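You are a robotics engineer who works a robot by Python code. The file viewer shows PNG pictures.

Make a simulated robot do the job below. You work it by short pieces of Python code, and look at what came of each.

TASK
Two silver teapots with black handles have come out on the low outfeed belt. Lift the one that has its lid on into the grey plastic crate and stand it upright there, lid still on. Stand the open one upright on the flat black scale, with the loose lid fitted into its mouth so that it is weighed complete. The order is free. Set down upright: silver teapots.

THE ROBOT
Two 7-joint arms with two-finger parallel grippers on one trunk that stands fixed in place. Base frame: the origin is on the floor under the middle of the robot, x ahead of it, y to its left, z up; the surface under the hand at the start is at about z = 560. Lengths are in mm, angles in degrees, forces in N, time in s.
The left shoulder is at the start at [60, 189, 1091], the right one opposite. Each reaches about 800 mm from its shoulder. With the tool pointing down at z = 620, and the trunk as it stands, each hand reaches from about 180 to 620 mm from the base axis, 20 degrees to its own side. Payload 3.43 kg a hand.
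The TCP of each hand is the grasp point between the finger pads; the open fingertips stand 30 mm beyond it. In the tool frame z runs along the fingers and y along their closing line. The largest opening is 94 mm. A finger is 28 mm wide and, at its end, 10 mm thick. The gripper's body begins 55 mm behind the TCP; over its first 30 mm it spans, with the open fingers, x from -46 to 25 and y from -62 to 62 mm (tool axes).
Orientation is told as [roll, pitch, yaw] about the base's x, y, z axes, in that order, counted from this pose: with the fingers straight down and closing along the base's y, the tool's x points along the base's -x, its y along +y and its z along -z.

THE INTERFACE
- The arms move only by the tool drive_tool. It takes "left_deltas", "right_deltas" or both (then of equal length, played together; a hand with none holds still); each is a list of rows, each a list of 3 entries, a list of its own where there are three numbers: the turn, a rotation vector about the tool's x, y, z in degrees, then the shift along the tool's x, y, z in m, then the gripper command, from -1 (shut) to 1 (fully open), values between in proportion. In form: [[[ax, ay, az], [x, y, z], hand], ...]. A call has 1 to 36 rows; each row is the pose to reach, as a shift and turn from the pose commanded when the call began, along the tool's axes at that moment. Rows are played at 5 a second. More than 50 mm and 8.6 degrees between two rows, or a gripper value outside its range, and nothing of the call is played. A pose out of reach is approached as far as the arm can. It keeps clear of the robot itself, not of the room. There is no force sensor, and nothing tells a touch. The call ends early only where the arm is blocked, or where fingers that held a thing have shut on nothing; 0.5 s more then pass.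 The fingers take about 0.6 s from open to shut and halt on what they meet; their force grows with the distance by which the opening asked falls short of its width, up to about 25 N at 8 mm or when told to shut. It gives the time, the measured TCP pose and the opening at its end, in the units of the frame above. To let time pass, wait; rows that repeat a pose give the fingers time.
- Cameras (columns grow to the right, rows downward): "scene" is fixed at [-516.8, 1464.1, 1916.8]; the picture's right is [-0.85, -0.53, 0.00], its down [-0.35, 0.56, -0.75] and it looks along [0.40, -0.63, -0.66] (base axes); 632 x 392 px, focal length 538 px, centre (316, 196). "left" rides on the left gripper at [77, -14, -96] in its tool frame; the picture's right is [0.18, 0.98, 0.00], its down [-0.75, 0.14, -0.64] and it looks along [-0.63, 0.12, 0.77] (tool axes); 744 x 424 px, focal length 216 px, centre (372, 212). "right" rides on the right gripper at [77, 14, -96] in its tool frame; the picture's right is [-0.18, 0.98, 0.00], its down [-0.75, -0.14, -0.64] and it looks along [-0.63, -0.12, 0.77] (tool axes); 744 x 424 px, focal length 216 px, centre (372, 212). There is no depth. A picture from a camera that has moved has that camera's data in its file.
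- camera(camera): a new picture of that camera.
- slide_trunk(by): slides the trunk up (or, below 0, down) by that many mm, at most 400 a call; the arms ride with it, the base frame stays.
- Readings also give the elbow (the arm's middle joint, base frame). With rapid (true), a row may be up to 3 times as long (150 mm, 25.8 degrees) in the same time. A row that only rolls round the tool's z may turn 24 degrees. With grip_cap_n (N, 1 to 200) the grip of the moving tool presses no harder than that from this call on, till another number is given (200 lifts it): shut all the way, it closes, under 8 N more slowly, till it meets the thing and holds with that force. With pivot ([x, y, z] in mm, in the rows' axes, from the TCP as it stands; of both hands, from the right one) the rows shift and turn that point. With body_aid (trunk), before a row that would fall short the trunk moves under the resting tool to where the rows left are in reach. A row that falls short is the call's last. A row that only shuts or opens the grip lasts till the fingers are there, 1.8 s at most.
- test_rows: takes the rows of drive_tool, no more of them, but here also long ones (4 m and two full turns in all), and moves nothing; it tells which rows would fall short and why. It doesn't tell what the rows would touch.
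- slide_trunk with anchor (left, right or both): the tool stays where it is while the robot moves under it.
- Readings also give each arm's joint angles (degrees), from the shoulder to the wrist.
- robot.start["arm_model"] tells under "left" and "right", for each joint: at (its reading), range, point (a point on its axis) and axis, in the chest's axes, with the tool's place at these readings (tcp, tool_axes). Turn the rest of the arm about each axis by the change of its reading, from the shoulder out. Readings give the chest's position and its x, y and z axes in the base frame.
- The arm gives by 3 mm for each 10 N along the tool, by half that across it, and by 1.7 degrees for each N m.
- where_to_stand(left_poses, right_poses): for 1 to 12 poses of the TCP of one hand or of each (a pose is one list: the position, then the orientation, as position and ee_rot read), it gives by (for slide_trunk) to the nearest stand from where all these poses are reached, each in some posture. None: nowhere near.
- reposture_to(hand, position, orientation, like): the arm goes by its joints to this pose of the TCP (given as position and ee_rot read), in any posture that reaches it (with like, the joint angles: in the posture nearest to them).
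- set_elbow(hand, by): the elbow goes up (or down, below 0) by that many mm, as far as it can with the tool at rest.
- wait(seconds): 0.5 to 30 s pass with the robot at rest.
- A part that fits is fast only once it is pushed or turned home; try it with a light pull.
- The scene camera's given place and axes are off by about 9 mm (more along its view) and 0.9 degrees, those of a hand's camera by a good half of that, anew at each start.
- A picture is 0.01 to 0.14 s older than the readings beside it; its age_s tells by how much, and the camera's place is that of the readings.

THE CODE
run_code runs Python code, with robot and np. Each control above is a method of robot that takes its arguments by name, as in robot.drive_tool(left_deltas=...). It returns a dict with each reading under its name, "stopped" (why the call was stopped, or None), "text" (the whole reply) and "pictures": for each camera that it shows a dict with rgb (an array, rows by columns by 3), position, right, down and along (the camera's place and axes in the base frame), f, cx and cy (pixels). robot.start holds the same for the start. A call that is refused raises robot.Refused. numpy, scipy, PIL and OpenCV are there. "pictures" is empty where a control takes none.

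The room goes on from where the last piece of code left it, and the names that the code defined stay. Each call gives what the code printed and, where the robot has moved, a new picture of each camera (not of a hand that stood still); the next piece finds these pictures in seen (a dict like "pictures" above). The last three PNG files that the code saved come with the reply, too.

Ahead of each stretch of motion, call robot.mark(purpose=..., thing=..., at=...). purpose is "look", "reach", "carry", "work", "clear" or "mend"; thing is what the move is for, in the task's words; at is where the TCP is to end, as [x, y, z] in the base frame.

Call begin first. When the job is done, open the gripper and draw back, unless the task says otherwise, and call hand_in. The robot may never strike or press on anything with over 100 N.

Request:
begin()

```text
The code runs in /workdir/runs/start0.
time_s: 0.0
left_position: [340.2, 461.8, 948.3]
left_ee_rot: [-0.1, 0.1, 0.0]
left_width: 93.6
left_joint angles: [44.1, 22.7, 16.5, 100.6, 0.0, 40.1, -44.1]
left_elbow: [194.9, 319.4, 1336.2]
right_position: [483.0, 13.2, 910.1]
right_ee_rot: [-0.1, 0.2, 0.1]
right_width: 94.0
right_joint angles: [-25.4, 39.3, 14.2, 80.9, 0.0, 45.6, 25.4]
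right_elbow: [285.0, -79.9, 1279.9]
trunk travel left (down, up): [-663.0, 327.0]
chest position: [2.2, 1.6, 1090.3]
chest axes: [[1.0, 0.0004, -0.0016], [-0.0004, 1.0, -0.0014], [0.0016, 0.0014, 1.0]]
at 0 s; pictures: scene, right, left
```

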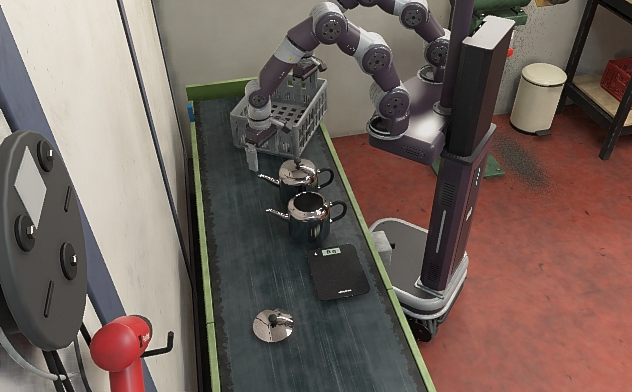

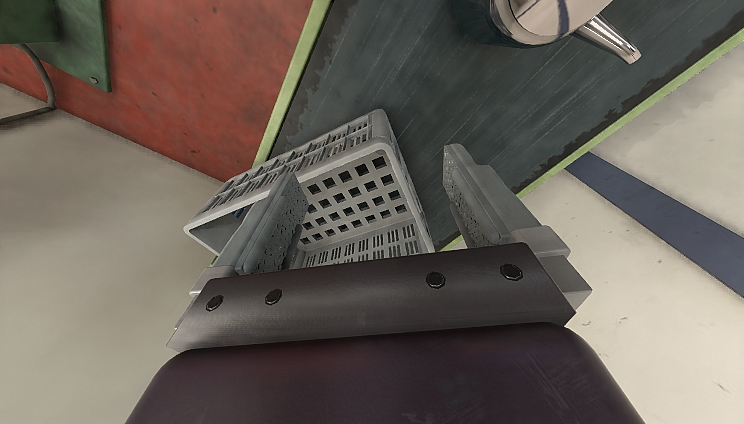

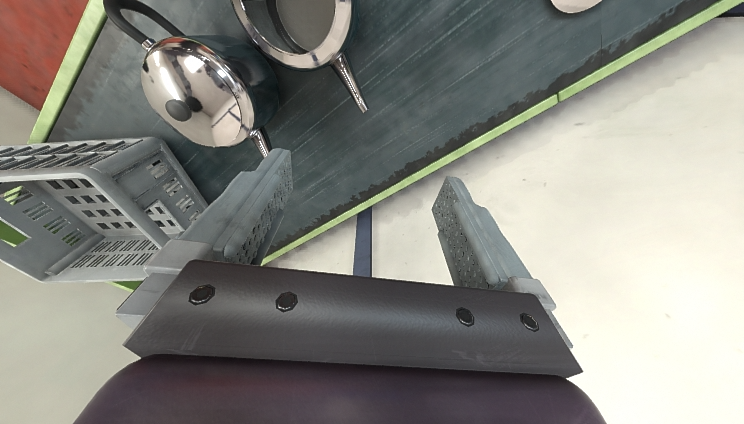

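```python
from PIL import Image
import cv2, json
S=robot.start
print(S.keys())
for k,v in S['pictures'].items():
    print(k,{a:(b if a!='rgb' else b.shape) for a,b in v.items()})
print(S['arm_model'])
def crop(p,box,s,fn):
    im=Image.fromarray(p['rgb'] if isinstance(p,dict) else p).crop(box)
    im=im.resize((int(im.width*s),int(im.height*s)),Image.LANCZOS); im.save(fn)
P0=S['pictures']
crop(P0['scene'],(220,130,400,360),5,'a.png')
crop(P0['left'],(60,0,420,200),4,'b.png')
crop(P0['scene'],(200,40,380,200),6,'c.png')
```

```text
dict_keys(['stopped', 'text', 'time_s', 'left_position', 'left_ee_rot', 'left_width', 'left_joint angles', 'left_elbow', 'right_position', 'right_ee_rot', 'right_width', 'right_joint angles', 'right_elbow', 'trunk travel left (down, up)', 'chest position', 'chest axes', 'pictures', 'arm_model'])
scene {'position': array([-516.8, 1464.1, 1916.8]), 'right': array([-0.8459, -0.5333,  0.    ]), 'down': array([-0.3528,  0.5596, -0.7499]), 'along': array([ 0.3999, -0.6343, -0.6616]), 'f': 538.5, 'cx': 316.0, 'cy': 196.0, 'age_s': 0.06, 'rgb': (392, 632, 3)}
right {'position': array([ 406.4,   28.3, 1007.8]), 'right': array([ 0.1832,  0.9831, -0.0014]), 'down': array([ 0.7548, -0.1398,  0.6408]), 'along': array([ 0.6298, -0.1185, -0.7677]), 'f': 215.9, 'cx': 372.0, 'cy': 212.0, 'age_s': 0.015, 'rgb': (424, 744, 3)}
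left {'position': array([ 264.8,  447.2, 1044.2]), 'right': array([-1.846e-01,  9.829e-01, -9.000e-04]), 'down': array([0.7539, 0.1422, 0.6415]), 'along': array([ 0.6305,  0.1177, -0.7672]), 'f': 215.9, 'cx': 372.0, 'cy': 212.0, 'age_s': 0.037, 'rgb': (424, 744, 3)}
{'left': {'at': [44.13, 22.73, 16.48, 100.61, 0.01, 40.14, -44.12], 'range': [[-129.0, 129.0], [-18.0, 155.0], [-26.0, 95.0], [2.0, 147.0], [-164.0, 164.0], [-115.0, 55.0], [-172.0, 172.0]], 'point': [[58.4, 187.5, -99.2], [58.2, 187.3, 0.8], [102.0, 229.8, 147.3], [193.2, 318.3, 248.7], [252.3, 375.7, 205.1], [337.7, 458.5, 64.8], [337.9, 458.6, -5.2]], 'axis': [[-0.0016, -0.0014, 1.0], [-0.6964, 0.7177, -0.0001], [-0.6964, 0.7177, -0.0001], [-0.6964, 0.7177, -0.0001], [-0.4643, -0.4503, 0.7626], [-0.6964, 0.7176, -0.0002], [-0.0022, -0.0018, 1.0]], 'slides': [False, False, False, False, False, False, False], 'tcp': [338.2, 458.9, -140.2], 'tool_axes': [[-1.0, -0.0004, -0.0022], [-0.0004, 1.0, 0.0018], [0.0022, 0.0018, -1.0]]}, 'right': {'at': [-25.42, 39.3, 14.2, 80.89, 0.01, 45.57, 25.39], 'range': [[-129.0, 129.0], [-18.0, 155.0], [-26.0, 95.0], [2.0, 147.0], [-164.0, 164.0], [-115.0, 55.0], [-172.0, 172.0]], 'point': [[58.4, -190.2, -99.8], [58.2, -190.3, 0.2], [148.9, -147.4, 123.3], [282.7, -83.8, 190.2], [360.5, -46.8, 154.6], [479.4, 9.8, 26.2], [479.6, 9.9, -43.8]], 'axis': [[0.0016, 0.0014, -1.0], [-0.4292, 0.9032, 0.0006], [-0.4292, 0.9032, 0.0006], [-0.4292, 0.9032, 0.0006], [0.6465, 0.3076, -0.6981], [-0.4291, 0.9033, 0.0007], [0.0021, 0.0017, -1.0]], 'slides': [False, False, False, False, False, False, False], 'tcp': [479.8, 10.1, -178.8], 'tool_axes': [[-1.0, -0.0004, -0.0021], [-0.0004, 1.0, 0.0017], [0.0021, 0.0017, -1.0]]}}
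at 0 s; pictures: a.png, b.png, c.png
```

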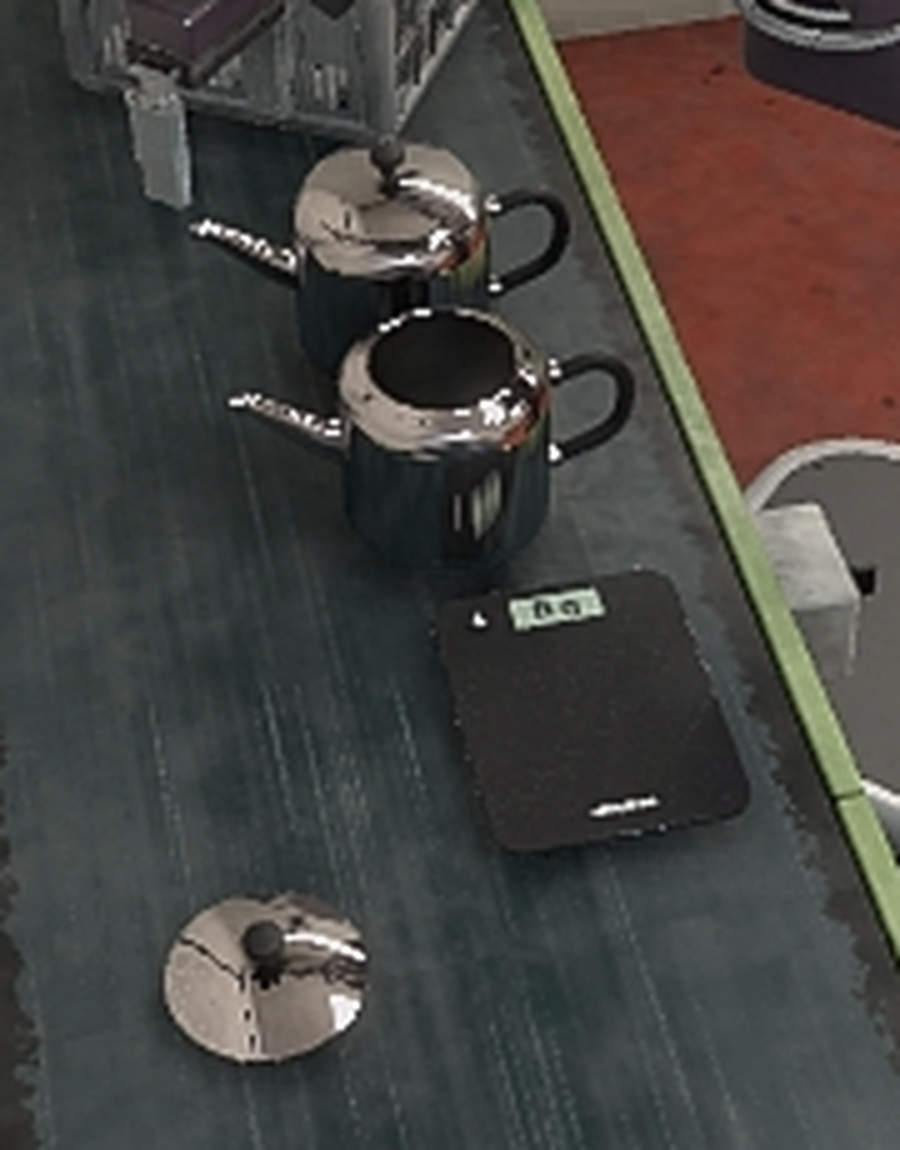

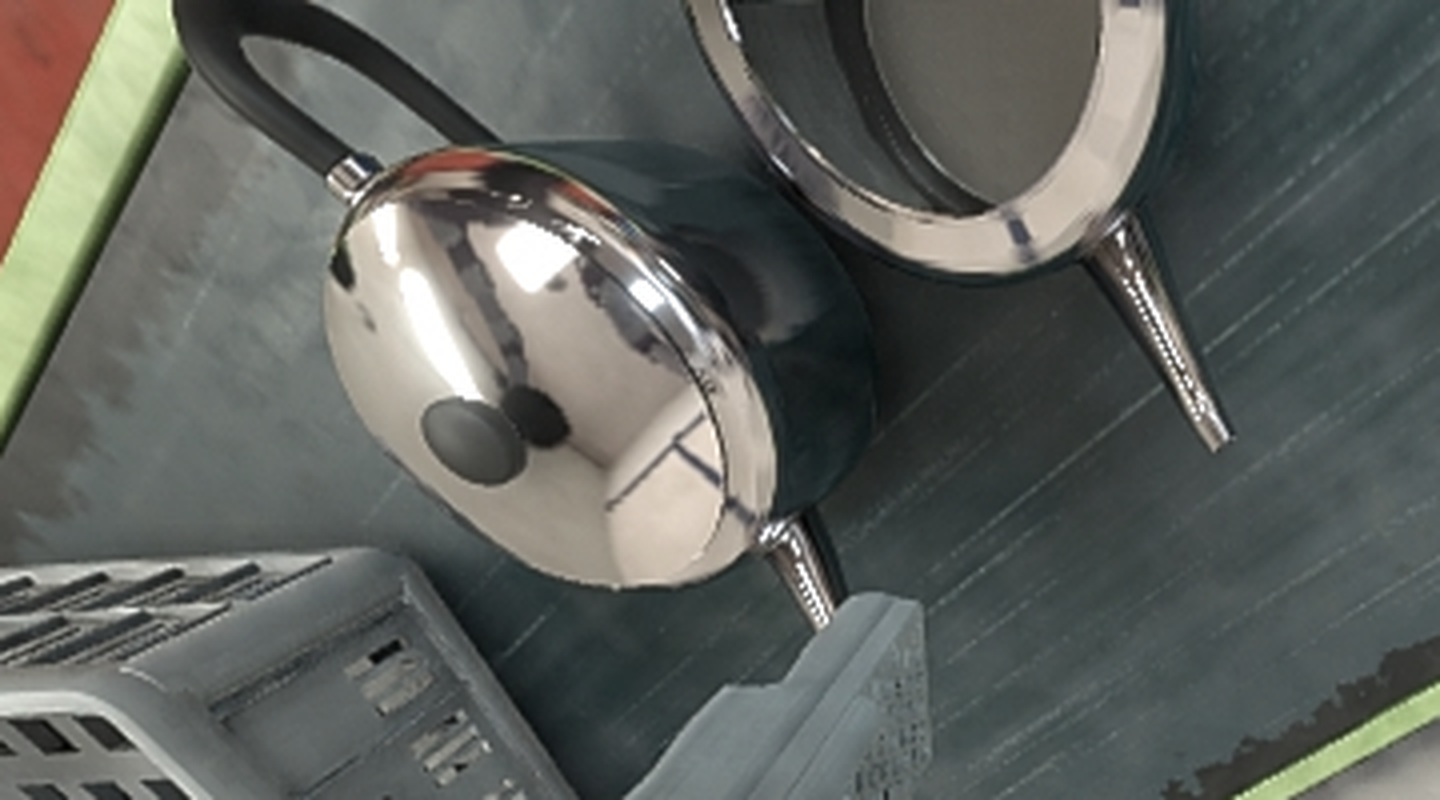

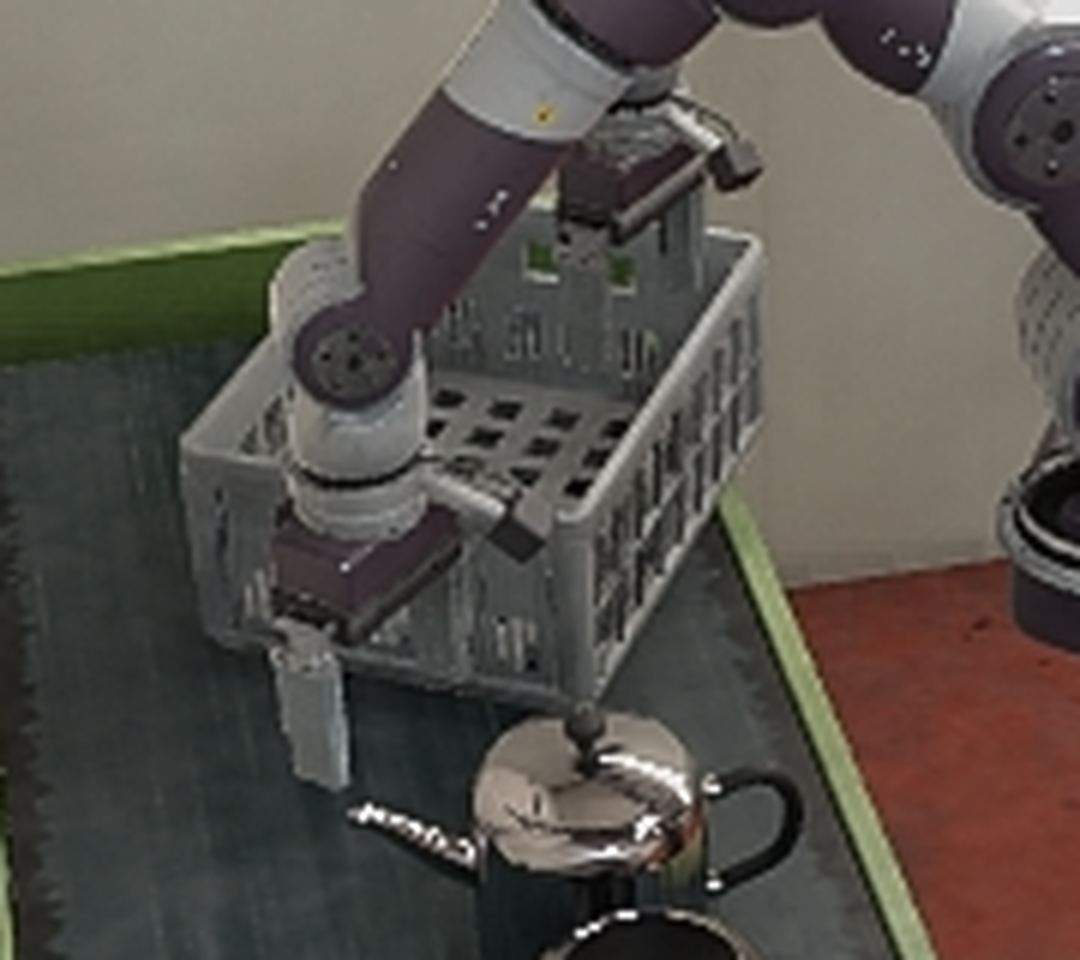

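```python
np.set_printoptions(precision=1,suppress=True)
def ray(p,u,v):
    d=np.array(p['along'])+np.array(p['right'])*(u-p['cx'])/p['f']+np.array(p['down'])*(v-p['cy'])/p['f']
    return np.array(p['position'],float),d/np.linalg.norm(d)
def onz(p,u,v,z):
    o,d=ray(p,u,v); return o+d*(z-o[2])/d[2]
def proj(p,X):
    X=np.asarray(X,float)-p['position']
    z=X@p['along']
    return np.stack([p['cx']+p['f']*(X@p['right'])/z,p['cy']+p['f']*(X@p['down'])/z],-1)
def tri(*obs):
    A=np.zeros((3,3));b=np.zeros(3);R=[]
    for p,u,v in obs:
        o,d=ray(p,u,v);M=np.eye(3)-np.outer(d,d);A+=M;b+=M@o;R.append((o,M))
    X=np.linalg.solve(A,b)
    return X,[round(float(np.linalg.norm(M@(X-o))),1) for o,M in R]
sc,L0,R0=P0['scene'],P0['left'],P0['right']
a=lambda u,v:(sc,220+u/5,130+v/5)
b=lambda u,v:(L0,60+u/4,v/4)
c=lambda u,v:(sc,200+u/6,40+v/6)
print('knob1',tri(a(388,153),b(474,441)))
print('spout2 tip',tri(a(233,403),b(1222,445)))
print('spout1 tip',tri(a(193,228),(R0,634,57)))
print('handle1 top joint',tri(a(494,204),b(350,175)))
print('crate corner top',tri(c(575,515),b(110,695)))
print('crate corner bottom',tri(c(590,712),b(395,555),(R0,382,110)))
for n,q in dict(lidc=a(266,980),lidknob=a(265,940),s1=a(437,605),s2=a(668,566),s3=a(757,812),s4=a(500,858),pot2base=a(447,570)).items():
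    print(n,onz(*q,560),onz(*q,580),onz(*q,600))
crop(R0,(160,80,480,300),4,'a.png')
crop(R0,(420,0,680,100),4,'b.png')
crop(L0,(0,120,260,300),4,'c.png')
```

```text
knob1 (array([417.2, 135.8, 658.7]), [12.7, 12.7])
spout2 tip (array([340.8, 446.4, 694.8]), [18.3, 18.3])
spout1 tip (array([468.9, 311.4, 700.6]), [15.4, 15.4])
handle1 top joint (array([343.1,  90.4, 610. ]), [7.5, 7.5])
crate corner top (array([ 662.4, -217. ,  548. ]), [15.3, 15.3])
crate corner bottom (array([511.1,  19.3, 573.7]), [28.3, 17.8, 11.1])
lidc [ 98.2 728.5 560. ] [ 89.2 739.4 580. ] [ 80.1 750.2 600. ]
lidknob [115.5 705.4 560. ] [106.2 716.6 580. ] [ 96.9 727.8 600. ]
s1 [176.8 419.  560. ] [166.6 434.4 580. ] [156.4 449.8 600. ]
s2 [ 61.3 302.9 560. ] [ 52.8 320.  580. ] [ 44.3 337.1 600. ]
s3 [-91.1 460.  560. ] [-97.3 474.8 580. ] [-103.6  489.6  600. ]
s4 [ 27.5 577.3 560. ] [ 19.5 590.4 580. ] [ 11.5 603.5 600. ]
pot2base [188.8 387.7 560. ] [178.4 403.6 580. ] [168.  419.5 600. ]
at 0 s; pictures: a.png, b.png, c.png
```

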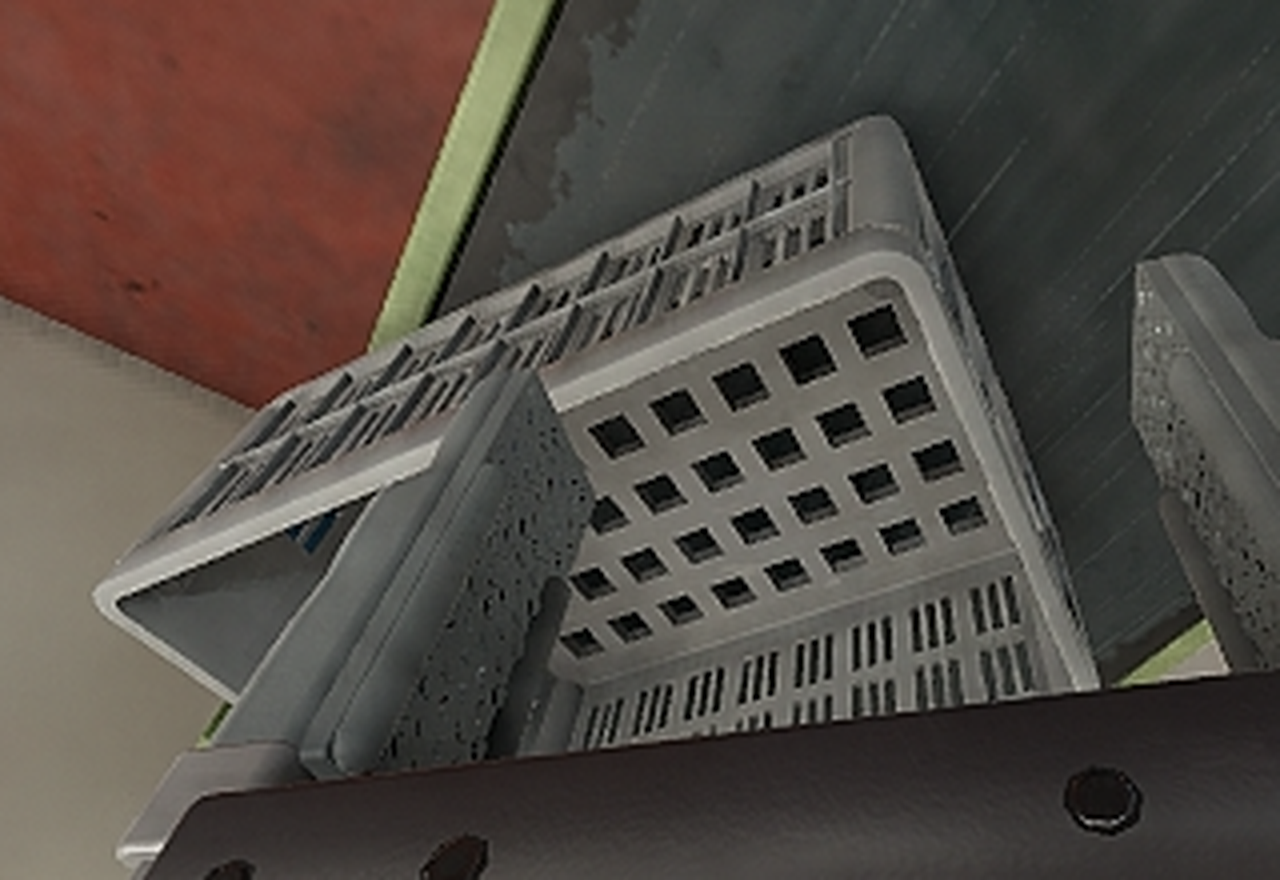

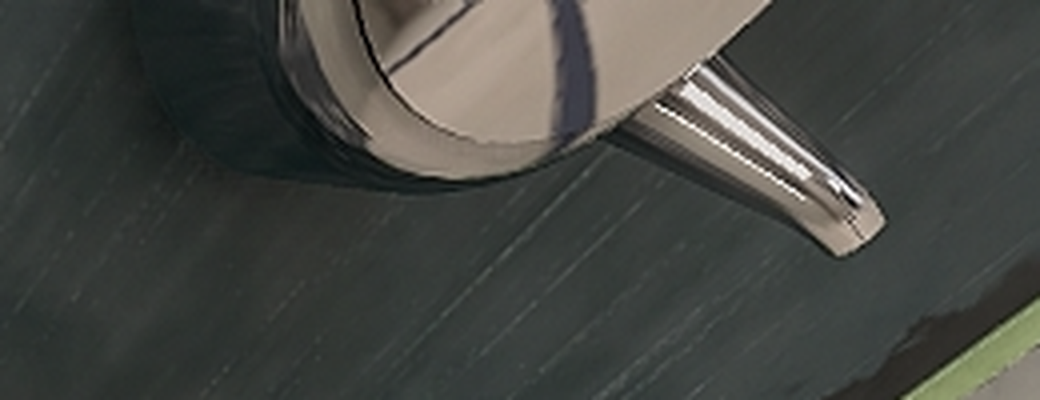

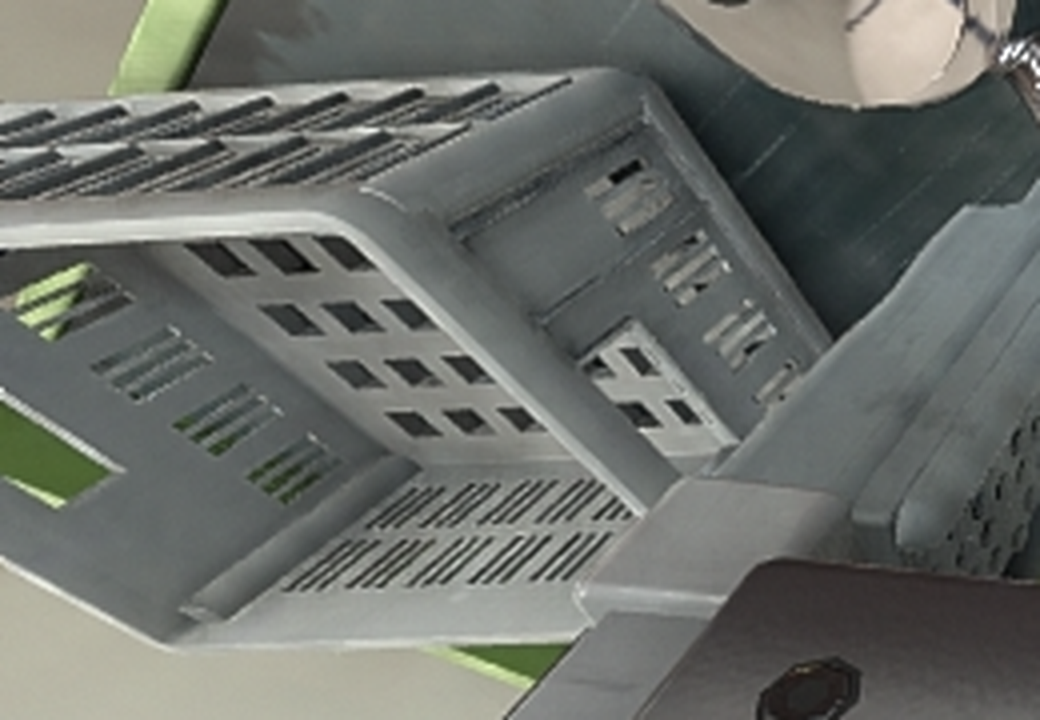

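```python
from scipy.spatial.transform import Rotation as Rot
R_home=np.diag([-1.,1,-1])
def rotm(rpy): return Rot.from_euler('xyz',rpy,degrees=True).as_matrix()@R_home
def rpy_of(R): return Rot.from_matrix(R@R_home.T).as_euler('xyz',degrees=True)
print('crate top',tri((L0,85,173.7),(R0,385,143.7)))
print('crate bot',tri((L0,156,138),(R0,381,109.5)))
def draw(p,pts,box,s,fn,lines=()):
    im=Image.fromarray(p['rgb']).crop(box)
    im=np.array(im.resize((int(im.width*s),int(im.height*s)),Image.LANCZOS))
    f=lambda X:((proj(p,X)-np.array(box[:2]))*s)
    for X in pts:
        q=f(X); cv2.circle(im,(int(round(q[0])),int(round(q[1]))),3,(255,0,0),-1)
    for Ln in lines:
        q=f(np.array(Ln)); cv2.polylines(im,[np.round(q*16).astype(np.int32)],False,(255,255,0),1,cv2.LINE_AA,4)
    Image.fromarray(im).save(fn)
def tips(h,st):
    R=rotm(st[h+'_ee_rot']);p=np.array(st[h+'_position']);w=st[h+'_width']/2
    return [p+R@np.array([x,y,30]) for x in(-14,14) for y in(-w-10,-w,w,w+10)]
draw(sc,tips('left',S)+tips('right',S),(230,40,340,180),8,'a.png')
draw(L0,tips('left',S),(220,120,540,260),4,'b.png')
draw(R0,tips('right',S),(220,120,540,260),4,'c.png')
```

```text
crate top (array([520.7,  24.7, 737.7]), [2.3, 2.3])
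crate bot (array([518.5,  24.9, 589. ]), [3.1, 3.1])
at 0 s; pictures: a.png, b.png, c.png
```

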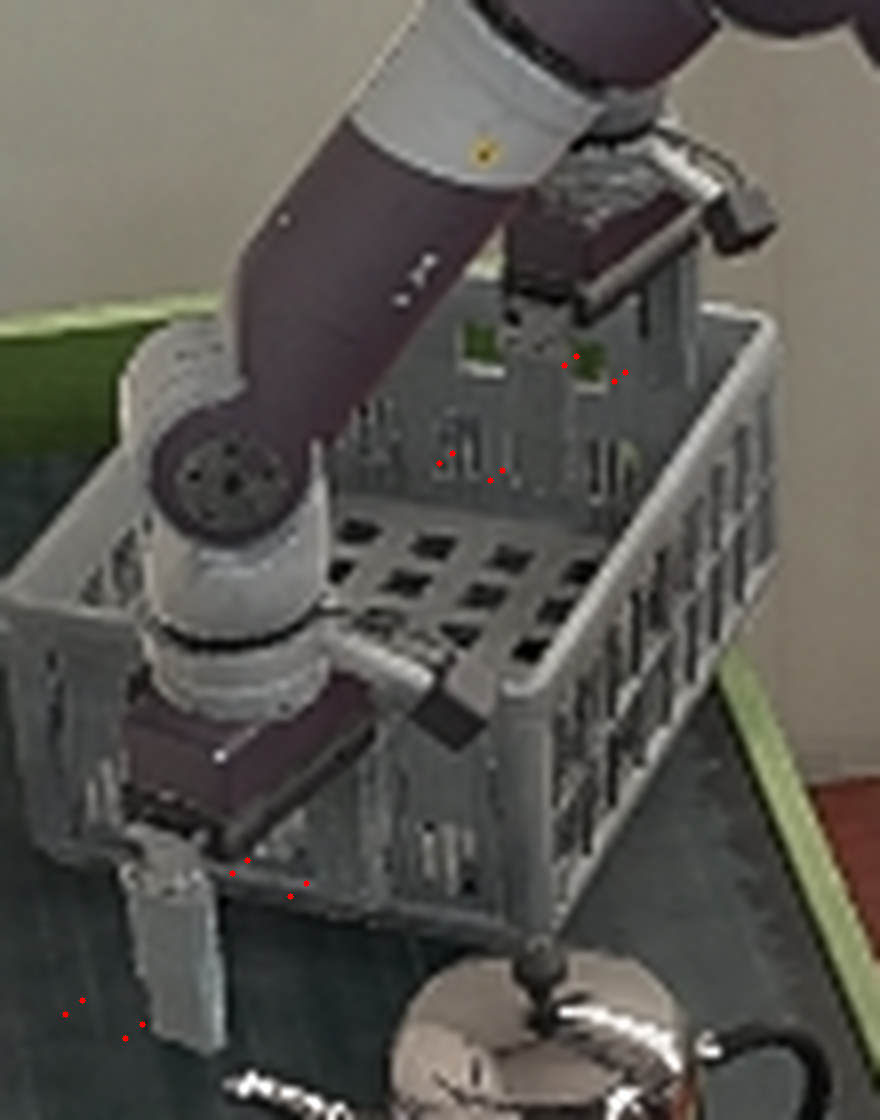

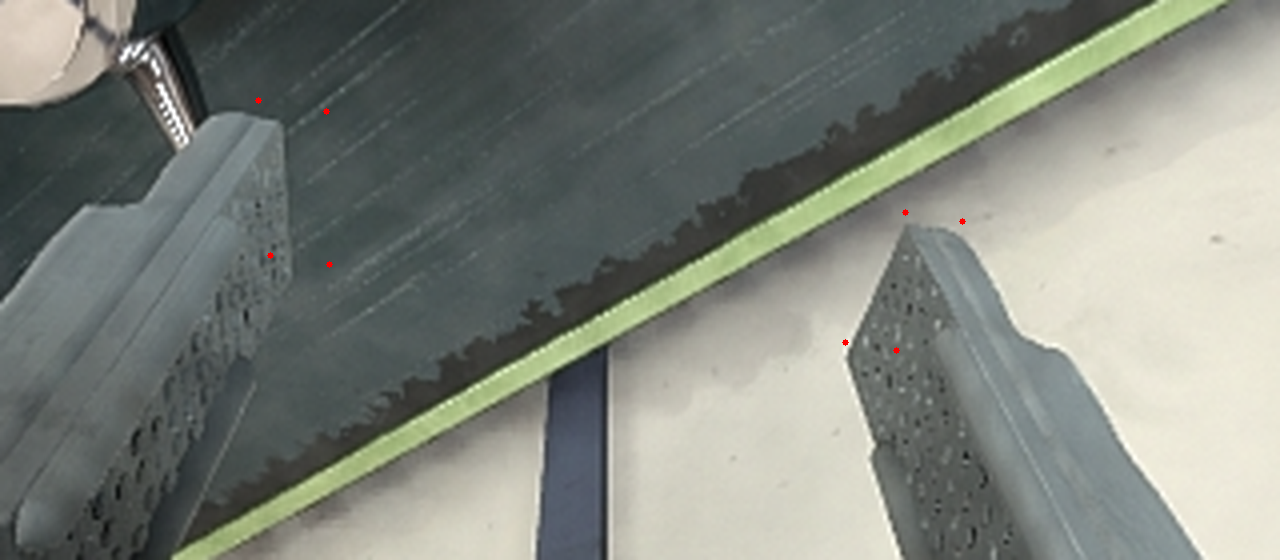

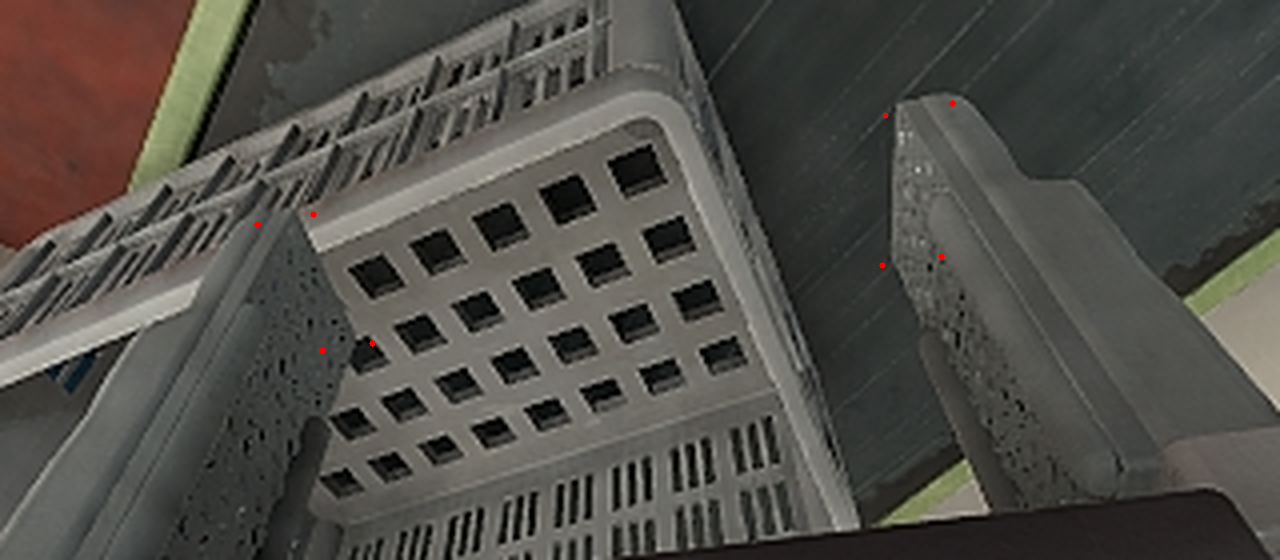

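```python
from scipy.optimize import least_squares
# views: name -> (picture, cam name, tool R, tool p)
V={'S0':(sc,'scene',np.eye(3),np.zeros(3)),
   'L0':(L0,'left',rotm(S['left_ee_rot']),np.array(S['left_position'])),
   'R0':(R0,'right',rotm(S['right_ee_rot']),np.array(S['right_position']))}
def corr(p,c6):
    A=np.stack([p['right'],p['down'],p['along']],1)
    A2=A@Rot.from_rotvec(c6[3:],degrees=True).as_matrix()
    q=dict(p);q['position']=np.array(p['position'])+A@c6[:3];q['right'],q['down'],q['along']=A2.T
    return q
ra=lambda u,v:('R0',160+u/4,80+v/4)
lc=lambda u,v:('L0',u/4,120+v/4)
lb=lambda u,v:('L0',60+u/4,v/4)
sa=lambda u,v:('S0',220+u/5,130+v/5)
s_c=lambda u,v:('S0',200+u/6,40+v/6)
holes=[] # (i along length from near end, j across from robot side)
for j,row in enumerate([[(877,328),(806,360),(740,385),(677,412),(615,437)],[(909,398),(841,425),(777,448),(716,470),(659,492)],[(938,458),(873,482),(813,505),(754,524),(698,545),(644,564),(590,583)],[(963,515),(902,536),(841,555),(786,575),(732,591),(679,609),(629,626),(578,643)]]):
    for i,q in enumerate(row): holes.append((i,j,ra(*q)))
for i,j,q in [(7,1,(287,320)),(7,2,(355,373)),(7,3,(413,423)),(6,1,(350,317)),(6,2,(415,372)),(6,3,(470,420))]: holes.append((i,j,lc(*q)))
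for i,j,q in [(7,3,(447,398)),(7,2,(505,408)),(7,1,(563,420)),(6,2,(485,437)),(6,1,(543,447))]: holes.append((i,j,s_c(*q)))
PTS={'knob1':[sa(388,153),lb(474,441)],'sp2':[sa(233,403),lb(1222,443)],'sp1':[sa(193,228),('R0',635,59)],'h1top':[sa(494,204),lb(350,175)],
 'cr_near':[s_c(572,516),lc(335,218),ra(897,260)],'cr_far0':[s_c(755,238),ra(100,597)]}
FIX=[(np.array(tips('left',S)[3]),('S0',230+155/8,40+1032/8)),(np.array(tips('left',S)[7]),('S0',230+213/8,40+1054/8))]
g=lambda u,v:(220+u/4,120+v/4)
GR={'L0':dict(s=[(202,294),(287,301),(465,317),(529,321)],t=[g(282,121),g(292,275),g(908,226),g(848,357)]),
    'R0':dict(s=[(214,302),(273,297),(435,280),(511,272)],t=[g(292,210),g(354,332),g(897,102),g(892,258)])}
CI={'scene':0,'left':1,'right':2}
def BA(verbose=True):
    names=list(PTS)
    x0=np.r_[np.zeros(18),[25,-55,25,45],[14,50,30],[560,0,565,-72,40,42],np.concatenate([tri(*[(V[o[0]][0],o[1],o[2]) for o in PTS[n]])[0] for n in names])]
    def res(x,rep=False):
        C=x[:18].reshape(3,6);r=[C[0]/[7,7,12,.7,.7,.7],C[1]/[3,3,4,.4,.4,.4],C[2]/[3,3,4,.4,.4,.4]]
        cams={k:corr(v[0],C[CI[v[1]]]) for k,v in V.items()}
        sx,sz,y1,y2=x[18:22];tx,ty,tz=x[22:25]
        r.append(np.array([(tx-14)/1,(ty-49)/2,(tz-30)/0.7]))
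        for k,G in GR.items():
            _,_,R,p=V[k]
            X=np.array([[sx,-y2,sz],[sx,-y1,sz],[sx,y1,sz],[sx,y2,sz],[tx,-ty,tz],[-tx,-ty,tz],[tx,ty,tz],[-tx,ty,tz]])
            e=proj(cams[k],X@R.T+p)-np.array(G['s']+G['t']);r.append(e.ravel()/0.8)
            if rep:print(k,e.ravel())
        hx,hy,hz,th,d1,d2=x[25:31];t=np.radians(th);e1=np.array([np.cos(t),np.sin(t),0]);e2=np.array([-np.sin(t),np.cos(t),0])
        E=[proj(cams[o[0]],np.array([hx,hy,hz])+i*d1*e1+j*d2*e2)-o[1:] for i,j,o in holes];r.append(np.ravel(E)/0.6)
        if rep:print('holes',np.abs(E).max())
        r.append(np.array([(hz-566)/6]))
        for X,o in FIX:
            e=proj(cams[o[0]],X)-o[1:];r.append(e/0.7)
            if rep:print('fix',e)
        for k,n in enumerate(names):
            X=x[31+3*k:34+3*k];E=np.ravel([proj(cams[o[0]],X)-o[1:] for o in PTS[n]]);r.append(E/(1.2 if n.startswith('cr') else 0.6))
            if rep:print(n,X,E)
        return np.concatenate(r)
    s=least_squares(res,x0,loss='soft_l1',f_scale=2)
    if verbose:
        res(s.x,True);print(np.round(s.x[:18].reshape(3,6),2).tolist(),s.x[18:31])
    return s.x[:18].reshape(3,6),{n:s.x[31+3*k:34+3*k] for k,n in enumerate(names)},s.x
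CAL,W,xx=BA()
```

```text
L0 [ 0.1  0.   0.1  0.2  0.2 -0.9  0.1  0.5 -0.3  0.2 -0.4  0.2 -0.  -0.1
 -0.3 -0.1]
R0 [ 0.1  0.1  0.  -0.7  0.   0.1  0.1  0.5 -0.  -0.8 -0.2  0.8 -0.3  0.4
 -0.3 -1. ]
holes 0.7209896847954269
fix [-0.4  0. ]
fix [-0.3  0.3]
knob1 [384.4 222.5 744.9] [ 0. -0.  0.  0.]
sp2 [353.5 457.8 700.3] [-0.2 -0.  -0.  -0.1]
sp1 [487.9 323.5 701.1] [0. 0. 0. 0.]
h1top [328.4 168.1 685.5] [ 0.2 -0.2  0.1  0. ]
cr_near [525.1  23.2 730.5] [ 1.1 -0.   0.2  0.7 -0.1 -0.3]
cr_far0 [ 607.5 -335.1  743.4] [ 0.6 -0.4  0.2 -0. ]
[[-10.41, 0.99, -10.78, 0.21, -0.72, 0.31], [2.65, -2.29, 3.5, 0.13, 0.09, 0.3], [0.98, 0.62, 0.89, -0.3, 0.06, -0.17]] [ 23.  -65.4  23.   41.9  13.8  49.2  29.9 633.    2.8 567.6 -76.1  43.5
  48.6]
at 0 s; pictures: none, as the robot has not moved
```

```python
def C(p,name): return corr(p,CAL[CI[name]])
scC,L0C,R0C=C(sc,'scene'),C(L0,'left'),C(R0,'right')
def onplane(p,u,v,X0,n):
    o,d=ray(p,u,v);return o+d*((np.array(X0)-o)@n)/(d@n)
def dirv(a): a=np.radians(a);return np.array([np.cos(a),np.sin(a),0])
c1=W['knob1'].copy();c1[2]=0;a1=44.3
A=lambda u,v:(scC,220+u/5,130+v/5)
B=lambda u,v:(L0C,60+u/4,v/4)
def rz(q,c,a):
    X=onplane(*q,c,dirv(a+90));return np.array([(X-c)@dirv(a+180),X[2]])
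print('handle 1 scene',[rz(A(*q),c1,a1) for q in [(494,204),(525,197),(550,203),(563,225),(555,255),(530,275),(495,287)]])
print('handle 1 left',[rz(B(*q),c1,a1) for q in [(350,175),(280,127),(220,70),(205,25),(260,3),(330,25),(400,75),(470,135)]])
for z in (690,700,710): print('mouth2',z,onz(*A(443,361),z),onz(*A(370,361),z),onz(*A(516,361),z))
for z in (560,575):
  print('scale',z,[onz(*A(*q),z) for q in [(432,606),(668,564),(758,812),(500,858)]])
print('lid',onz(*A(266,980),570),onz(*A(265,940),600),onz(*A(265,940),610))
Cc=lambda u,v:(scC,200+u/6,40+v/6)
print('crate',[onz(*Cc(*q),735) for q in [(572,520),(760,236),(180,442)]],onz(L0C,165/4,120+648/4,735),onz(R0C,160+97/4,80+597/4,735))
crop(sc,(255,150,355,255),10,'a.png')
crop(sc,(245,298,305,352),14,'b.png')
crop(L0,(520,0,640,40),8,'c.png')
```

```text
handle 1 scene [array([ 77.3, 684.4]), array([100.7, 686.9]), array([119.7, 677.9]), array([129.7, 655.2]), array([123.8, 627.1]), array([104.5, 611. ]), array([ 77.3, 604.1])]
handle 1 left [array([ 78.2, 685.4]), array([ 92.5, 692.5]), array([108.3, 692.2]), array([120.9, 680.6]), array([129.6, 650.1]), array([125.2, 628.5]), array([110.2, 617.9]), array([ 89.9, 611.5])]
mouth2 690 [262.6 338.9 690. ] [305.2 365.3 690. ] [220.  312.5 690. ]
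mouth2 700 [256.3 348.1 700. ] [298.6 374.3 700. ] [214.1 321.9 700. ]
mouth2 710 [250.  357.3 710. ] [292.  383.3 710. ] [208.1 331.4 710. ]
scale 560 [array([212.5, 434.4, 560. ]), array([ 94.5, 314. , 560. ]), array([-61.9, 473.6, 560. ]), array([ 58.1, 591.5, 560. ])]
scale 575 [array([204.6, 445.9, 575. ]), array([ 87.8, 326.8, 575. ]), array([-66.8, 484.7, 575. ]), array([ 51.8, 601.3, 575. ])]
lid [124.4 748.9 570. ] [127.4 742.5 600. ] [122.5 748.  610. ]
crate [array([522. ,  35.4, 735. ]), array([ 614. , -347.7,  735. ]), array([802.2,  96.7, 735. ])] [ 884.7 -272.8  735. ] [ 613.6 -348.4  735. ]
at 0 s; pictures: a.png, b.png, c.png
```

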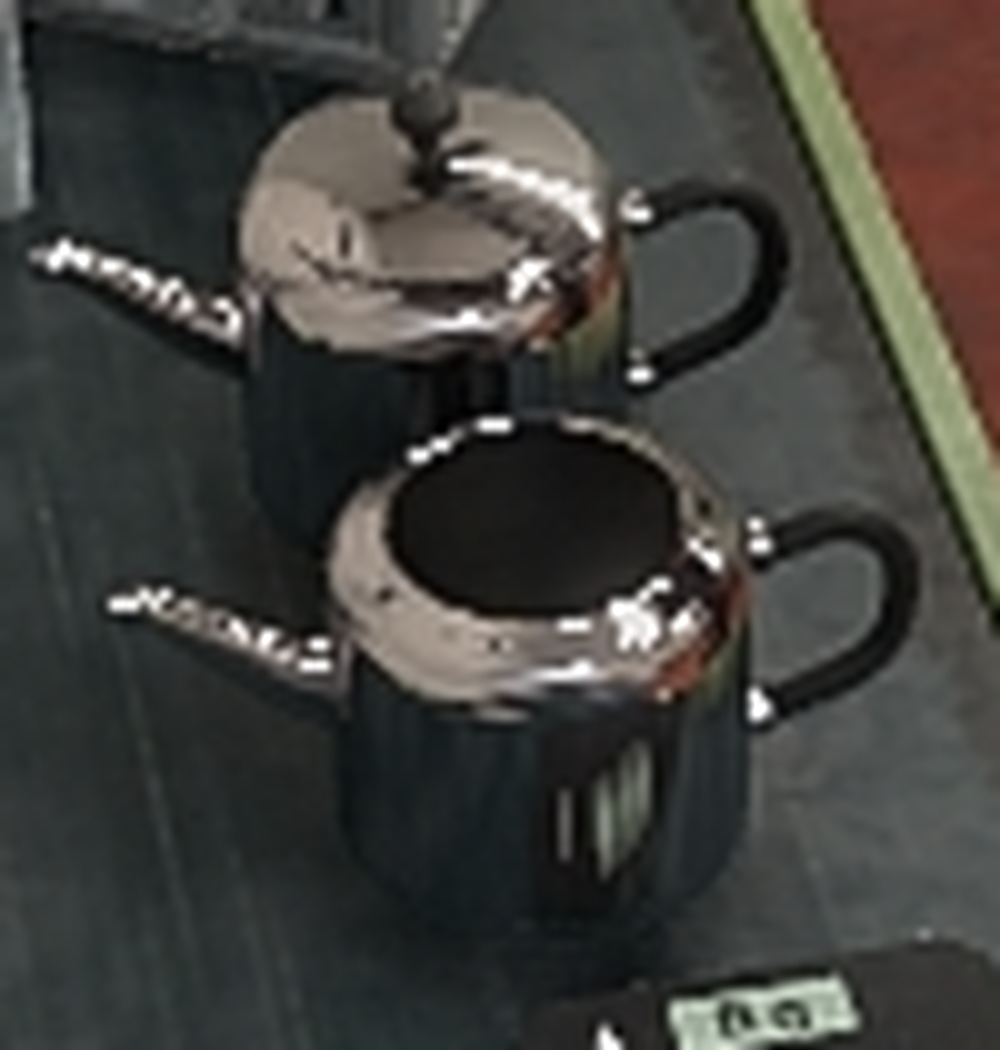

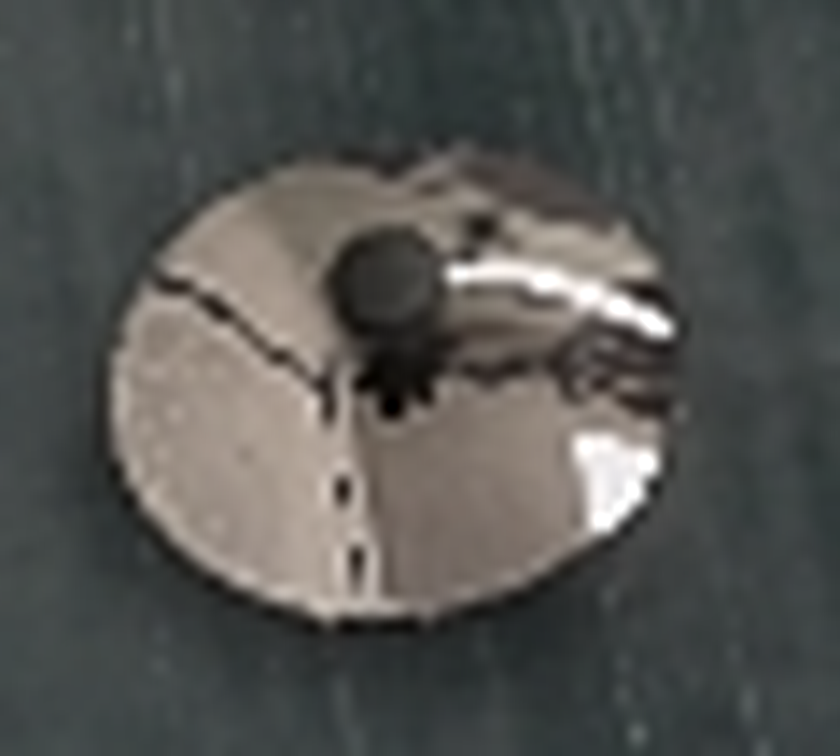

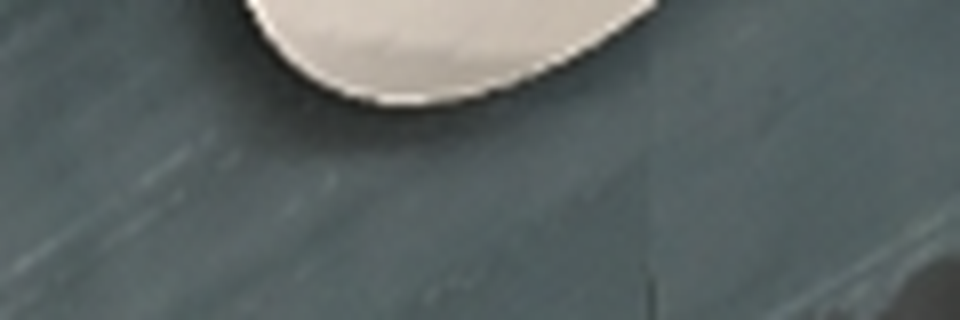

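```python
def fitcirc(obs,x0,fixz=None,fixr=None):
    def res(x):
        z=x[2] if fixz is None else fixz; r=x[3] if fixr is None else fixr
        return np.array([np.linalg.norm(onz(p,u,v,z)[:2]-x[:2])-r for p,u,v in obs]+[1e-3*(x[2]-z),1e-3*(x[3]-r)])
    s=least_squares(res,x0);return s.x,np.round(s.fun[:-2],1)
A2=lambda u,v:(scC,255+u/10,150+v/10)
m2=[A2(*q) for q in [(386,515),(410,470),(470,438),(540,425),(620,442),(668,480),(682,525),(655,580),(600,608),(530,617),(460,602),(405,562)]]+[B(*q) for q in [(722,5),(748,70),(790,130),(850,180),(910,207),(970,215),(1020,202),(1065,165),(1093,110),(1103,50),(1101,5)]]
print('mouth2',fitcirc(m2,[250,350,705,50]))
Rb=lambda u,v:(R0C,420+u/4,v/4)
l1=[B(*q) for q in [(600,272),(650,322),(690,375),(715,430),(725,480),(718,530),(690,570)]]+[Rb(*q) for q in [(356,3),(366,45),(390,85),(430,118),(480,138),(530,143)]]
print('lid1',fitcirc(l1,[384,222,710,60]),fitcirc(l1,[384,222,710,60],fixr=60))
A3=lambda u,v:(scC,245+u/14,298+v/14);Lc=lambda u,v:(L0C,520+u/8,v/8)
l2=[A3(*q) for q in [(108,400),(135,300),(210,210),(320,160),(470,150),(620,225),(678,340),(660,470),(590,545),(490,603),(380,622),(260,600),(160,530)]]+[Lc(*q) for q in [(248,3),(285,60),(340,95),(410,107),(500,92),(580,55),(655,8)]]
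print('lid2',fitcirc(l2,[124,748,570,60]))
def circ(c,r,z): t=np.linspace(0,2*np.pi,73);return np.stack([c[0]+r*np.cos(t),c[1]+r*np.sin(t),z+0*t],1)
c2=fitcirc(m2,[250,350,705,50])[0][:3].copy();zm=c2[2];c2[2]=0
d=W['sp2']-c2;a2=np.degrees(np.arctan2(d[1],d[0]));print(a2,np.linalg.norm(d[:2]))
print('handle 2',[rz(A2(*q),c2,a2) for q in [(760,540),(820,523),(870,530),(902,575),(890,635),(840,682),(762,708)]])
HND=np.array([(70,683),(78,685),(92,690),(106,689),(120,679),(128,664),(130,650),(124,629),(110,616),(92,608),(77,604),(70,603)],float)
def handle(c,a,dz=0): return np.array([c+dirv(a+180)*r+[0,0,z+dz] for r,z in HND])
Ls=[circ(c2,50,zm),circ(c2,70,565),circ(c2,70,688),circ(c1,70,565),circ(c1,70,688),circ(c1,60,zm+2),handle(c1,a1),handle(c2,a2)]
draw(scC,[],(255,150,355,255),9,'a.png',Ls)
draw(L0C,[],(60,0,420,200),4,'b.png',Ls)
draw(R0C,[],(420,0,680,100),4,'c.png',Ls)
```

```text
mouth2 (array([252.4, 355.4, 708.7,  50.4]), array([-0.3, -0.7, -2.7, -1.7, -1.4, -0.8, -0.1,  1. , -0.4, -1.7, -2.9,
       -2.7,  2.4,  2.7,  1.8, -0.1, -1.1, -0.3,  1. ,  2.3,  2.6,  2. ,
        1.1]))
lid1 (array([386.8, 221.3, 711.1,  60.5]), array([ 0.1, -0.6, -0.2, -0.2,  0.1,  0.4,  1.2,  0.7,  0.8,  0.1, -1. ,
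       -1.1, -0.4])) (array([387.3, 221.4, 710. ,  60. ]), array([ 0.4, -0.5, -0.2, -0.3, -0. ,  0.4,  1.3,  0.7,  0.8,  0. , -1. ,
       -1. , -0.2]))
lid2 (array([124.3, 748.1, 574.6,  60.8]), array([ 0.4,  0.1,  0.6, -0.6, -0.2, -0.2, -0.2,  1.2, -0.4, -0.1, -0.2,
       -0.3, -0.3,  0. ,  0.1, -0.1, -0.1,  0.1, -0.1,  0.2]))
45.35679141389307 143.92264112436385
handle 2 [array([ 79.1, 682.4]), array([100.3, 685.8]), array([118.2, 678.8]), array([130.3, 655.2]), array([126.6, 627.4]), array([108.7, 608.5]), array([ 80.3, 602.2])]
at 0 s; pictures: a.png, b.png, c.png
```

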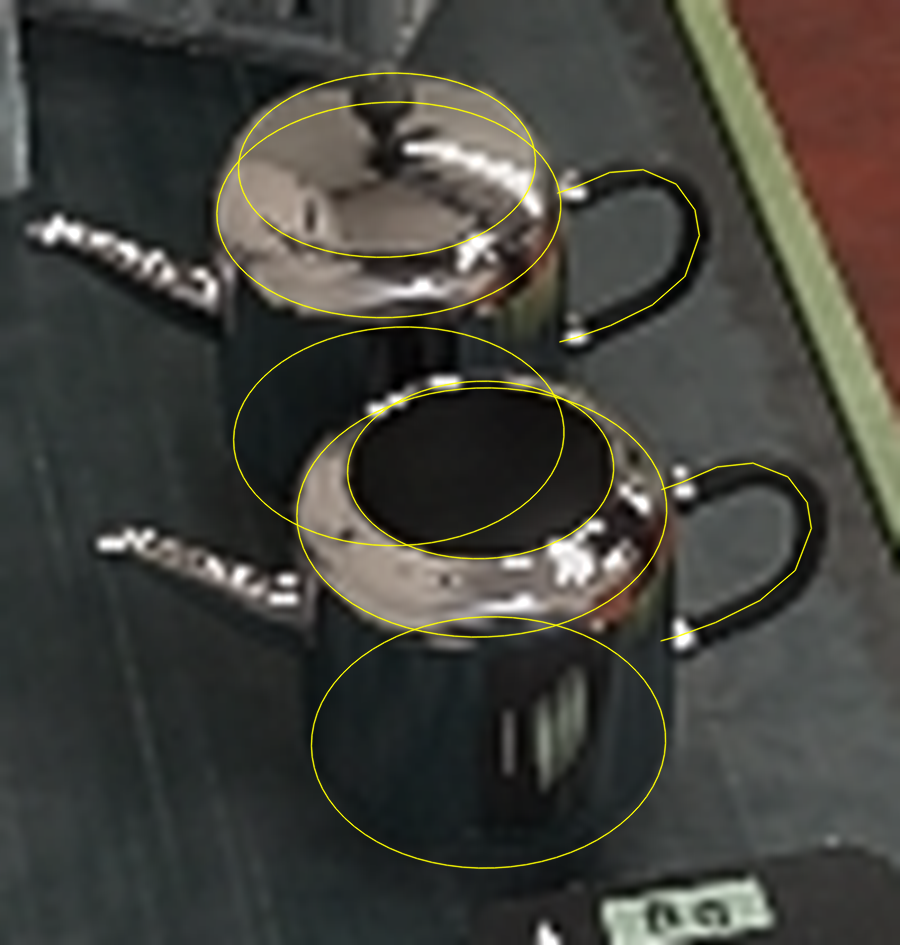

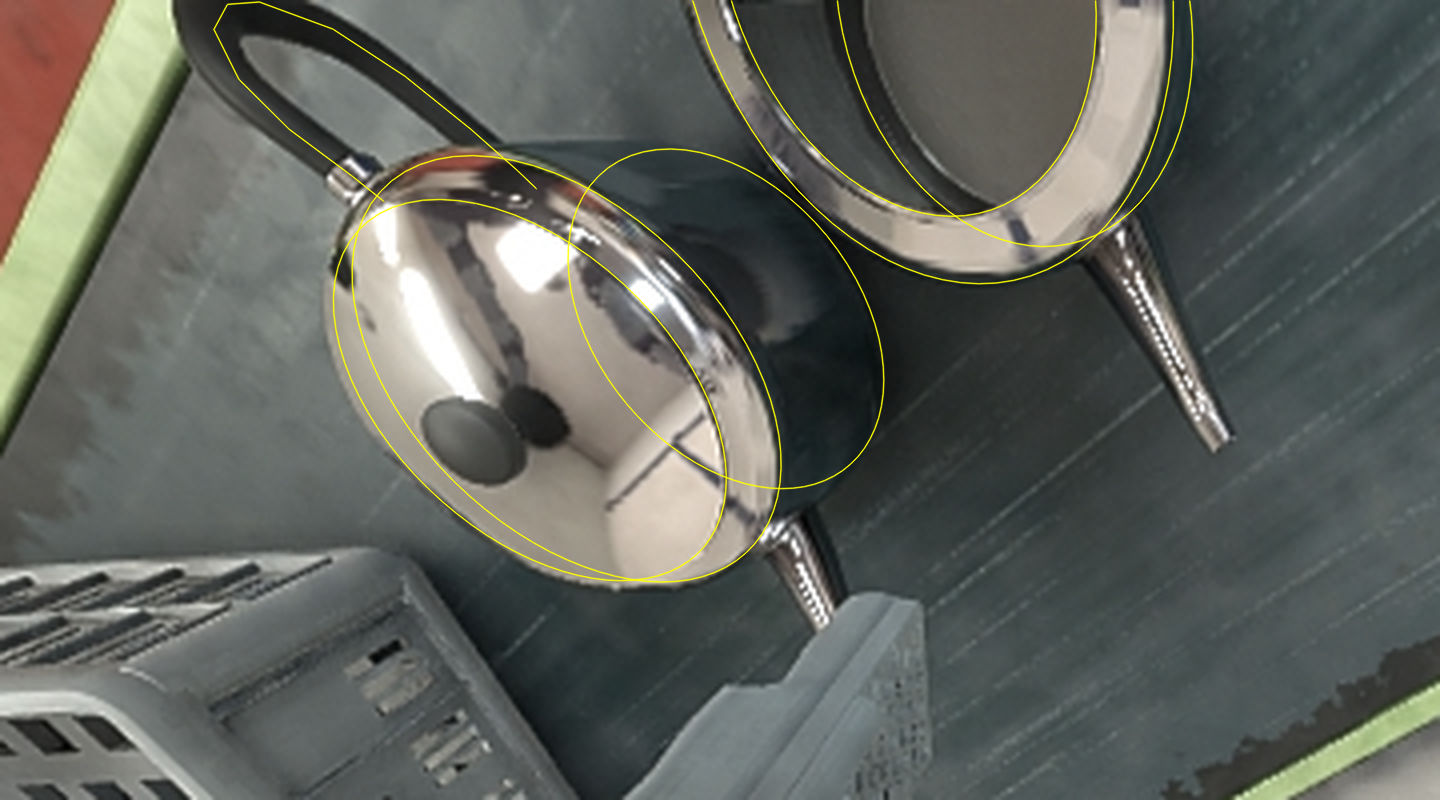

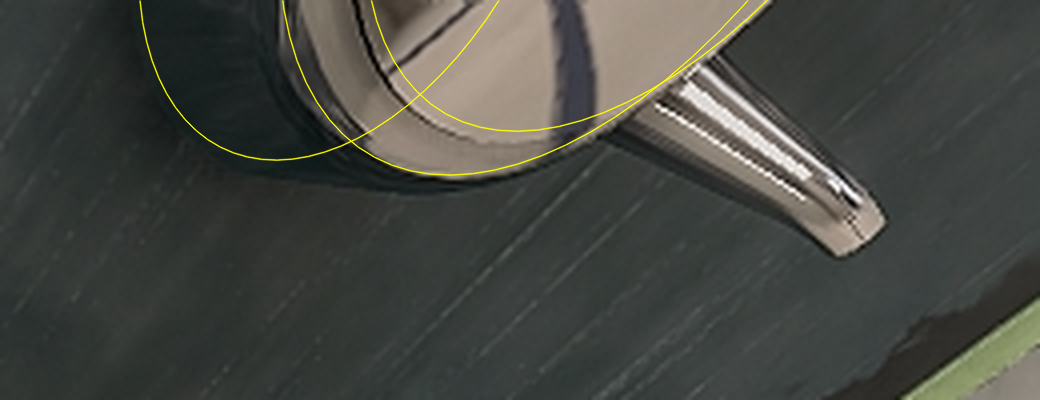

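```python
Rl,pl=V['L0'][2:]
def intool(u,v,y):
    X=onplane(L0C,u,v,pl+Rl@np.array([0,y,0]),Rl[:,1]);return Rl.T@(X-pl)
print('pad',[intool(*g(*q),-47.5) for q in [(235,218),(25,530),(250,360),(285,275),(282,125)]])
c1=np.array([385.5,221.5,0]);c2=np.array([251.,355.5,0])
def gp(c,a,r=94,z=667,th=10): return list(c+dirv(a+180)*r+[0,0,z])+[0,-th,a]
cs=np.array([58.,476,0]);cc=np.array([706.,-122,0])
def show(r): print(r['text'])
show(robot.where_to_stand(left_poses=[gp(c2,45),gp(c2,45,104,760)]))
for ya in (45,70,90): show(robot.where_to_stand(left_poses=[gp(cs,ya,94,690),gp(cs,ya,94,760)]))
show(robot.where_to_stand(left_poses=[[124,748,625,0,0,85],[124,748,720,0,0,85],[58,476,780,0,0,85],[58,476,850,0,0,85]]))
show(robot.where_to_stand(right_poses=[gp(c1,44),gp(c1,44,94,880)]))
for ya in (-30,-45,-60,-76): show(robot.where_to_stand(right_poses=[gp(cc,ya,94,675),gp(cc,ya,94,880)]))
crop(sc,(235,105,305,175),14,'a.png')
crop(sc,(280,40,340,100),14,'b.png')
crop(sc,(340,40,520,350),3.5,'c.png')
```

```text
pad [array([ 13.2, -47.5,   3.5]), array([ 14.4, -47.5, -47.1]), array([-10.1, -47.5,   3.6]), array([ -7.7, -47.5,  21.7]), array([ 16.1, -47.5,  24.7])]
by: 100.0
by: 0.0
by: 0.0
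by: 0.0
by: None
by: 0.0
by: None
by: None
by: None
by: None
at 0 s; pictures: scene, a.png, b.png, c.png
```

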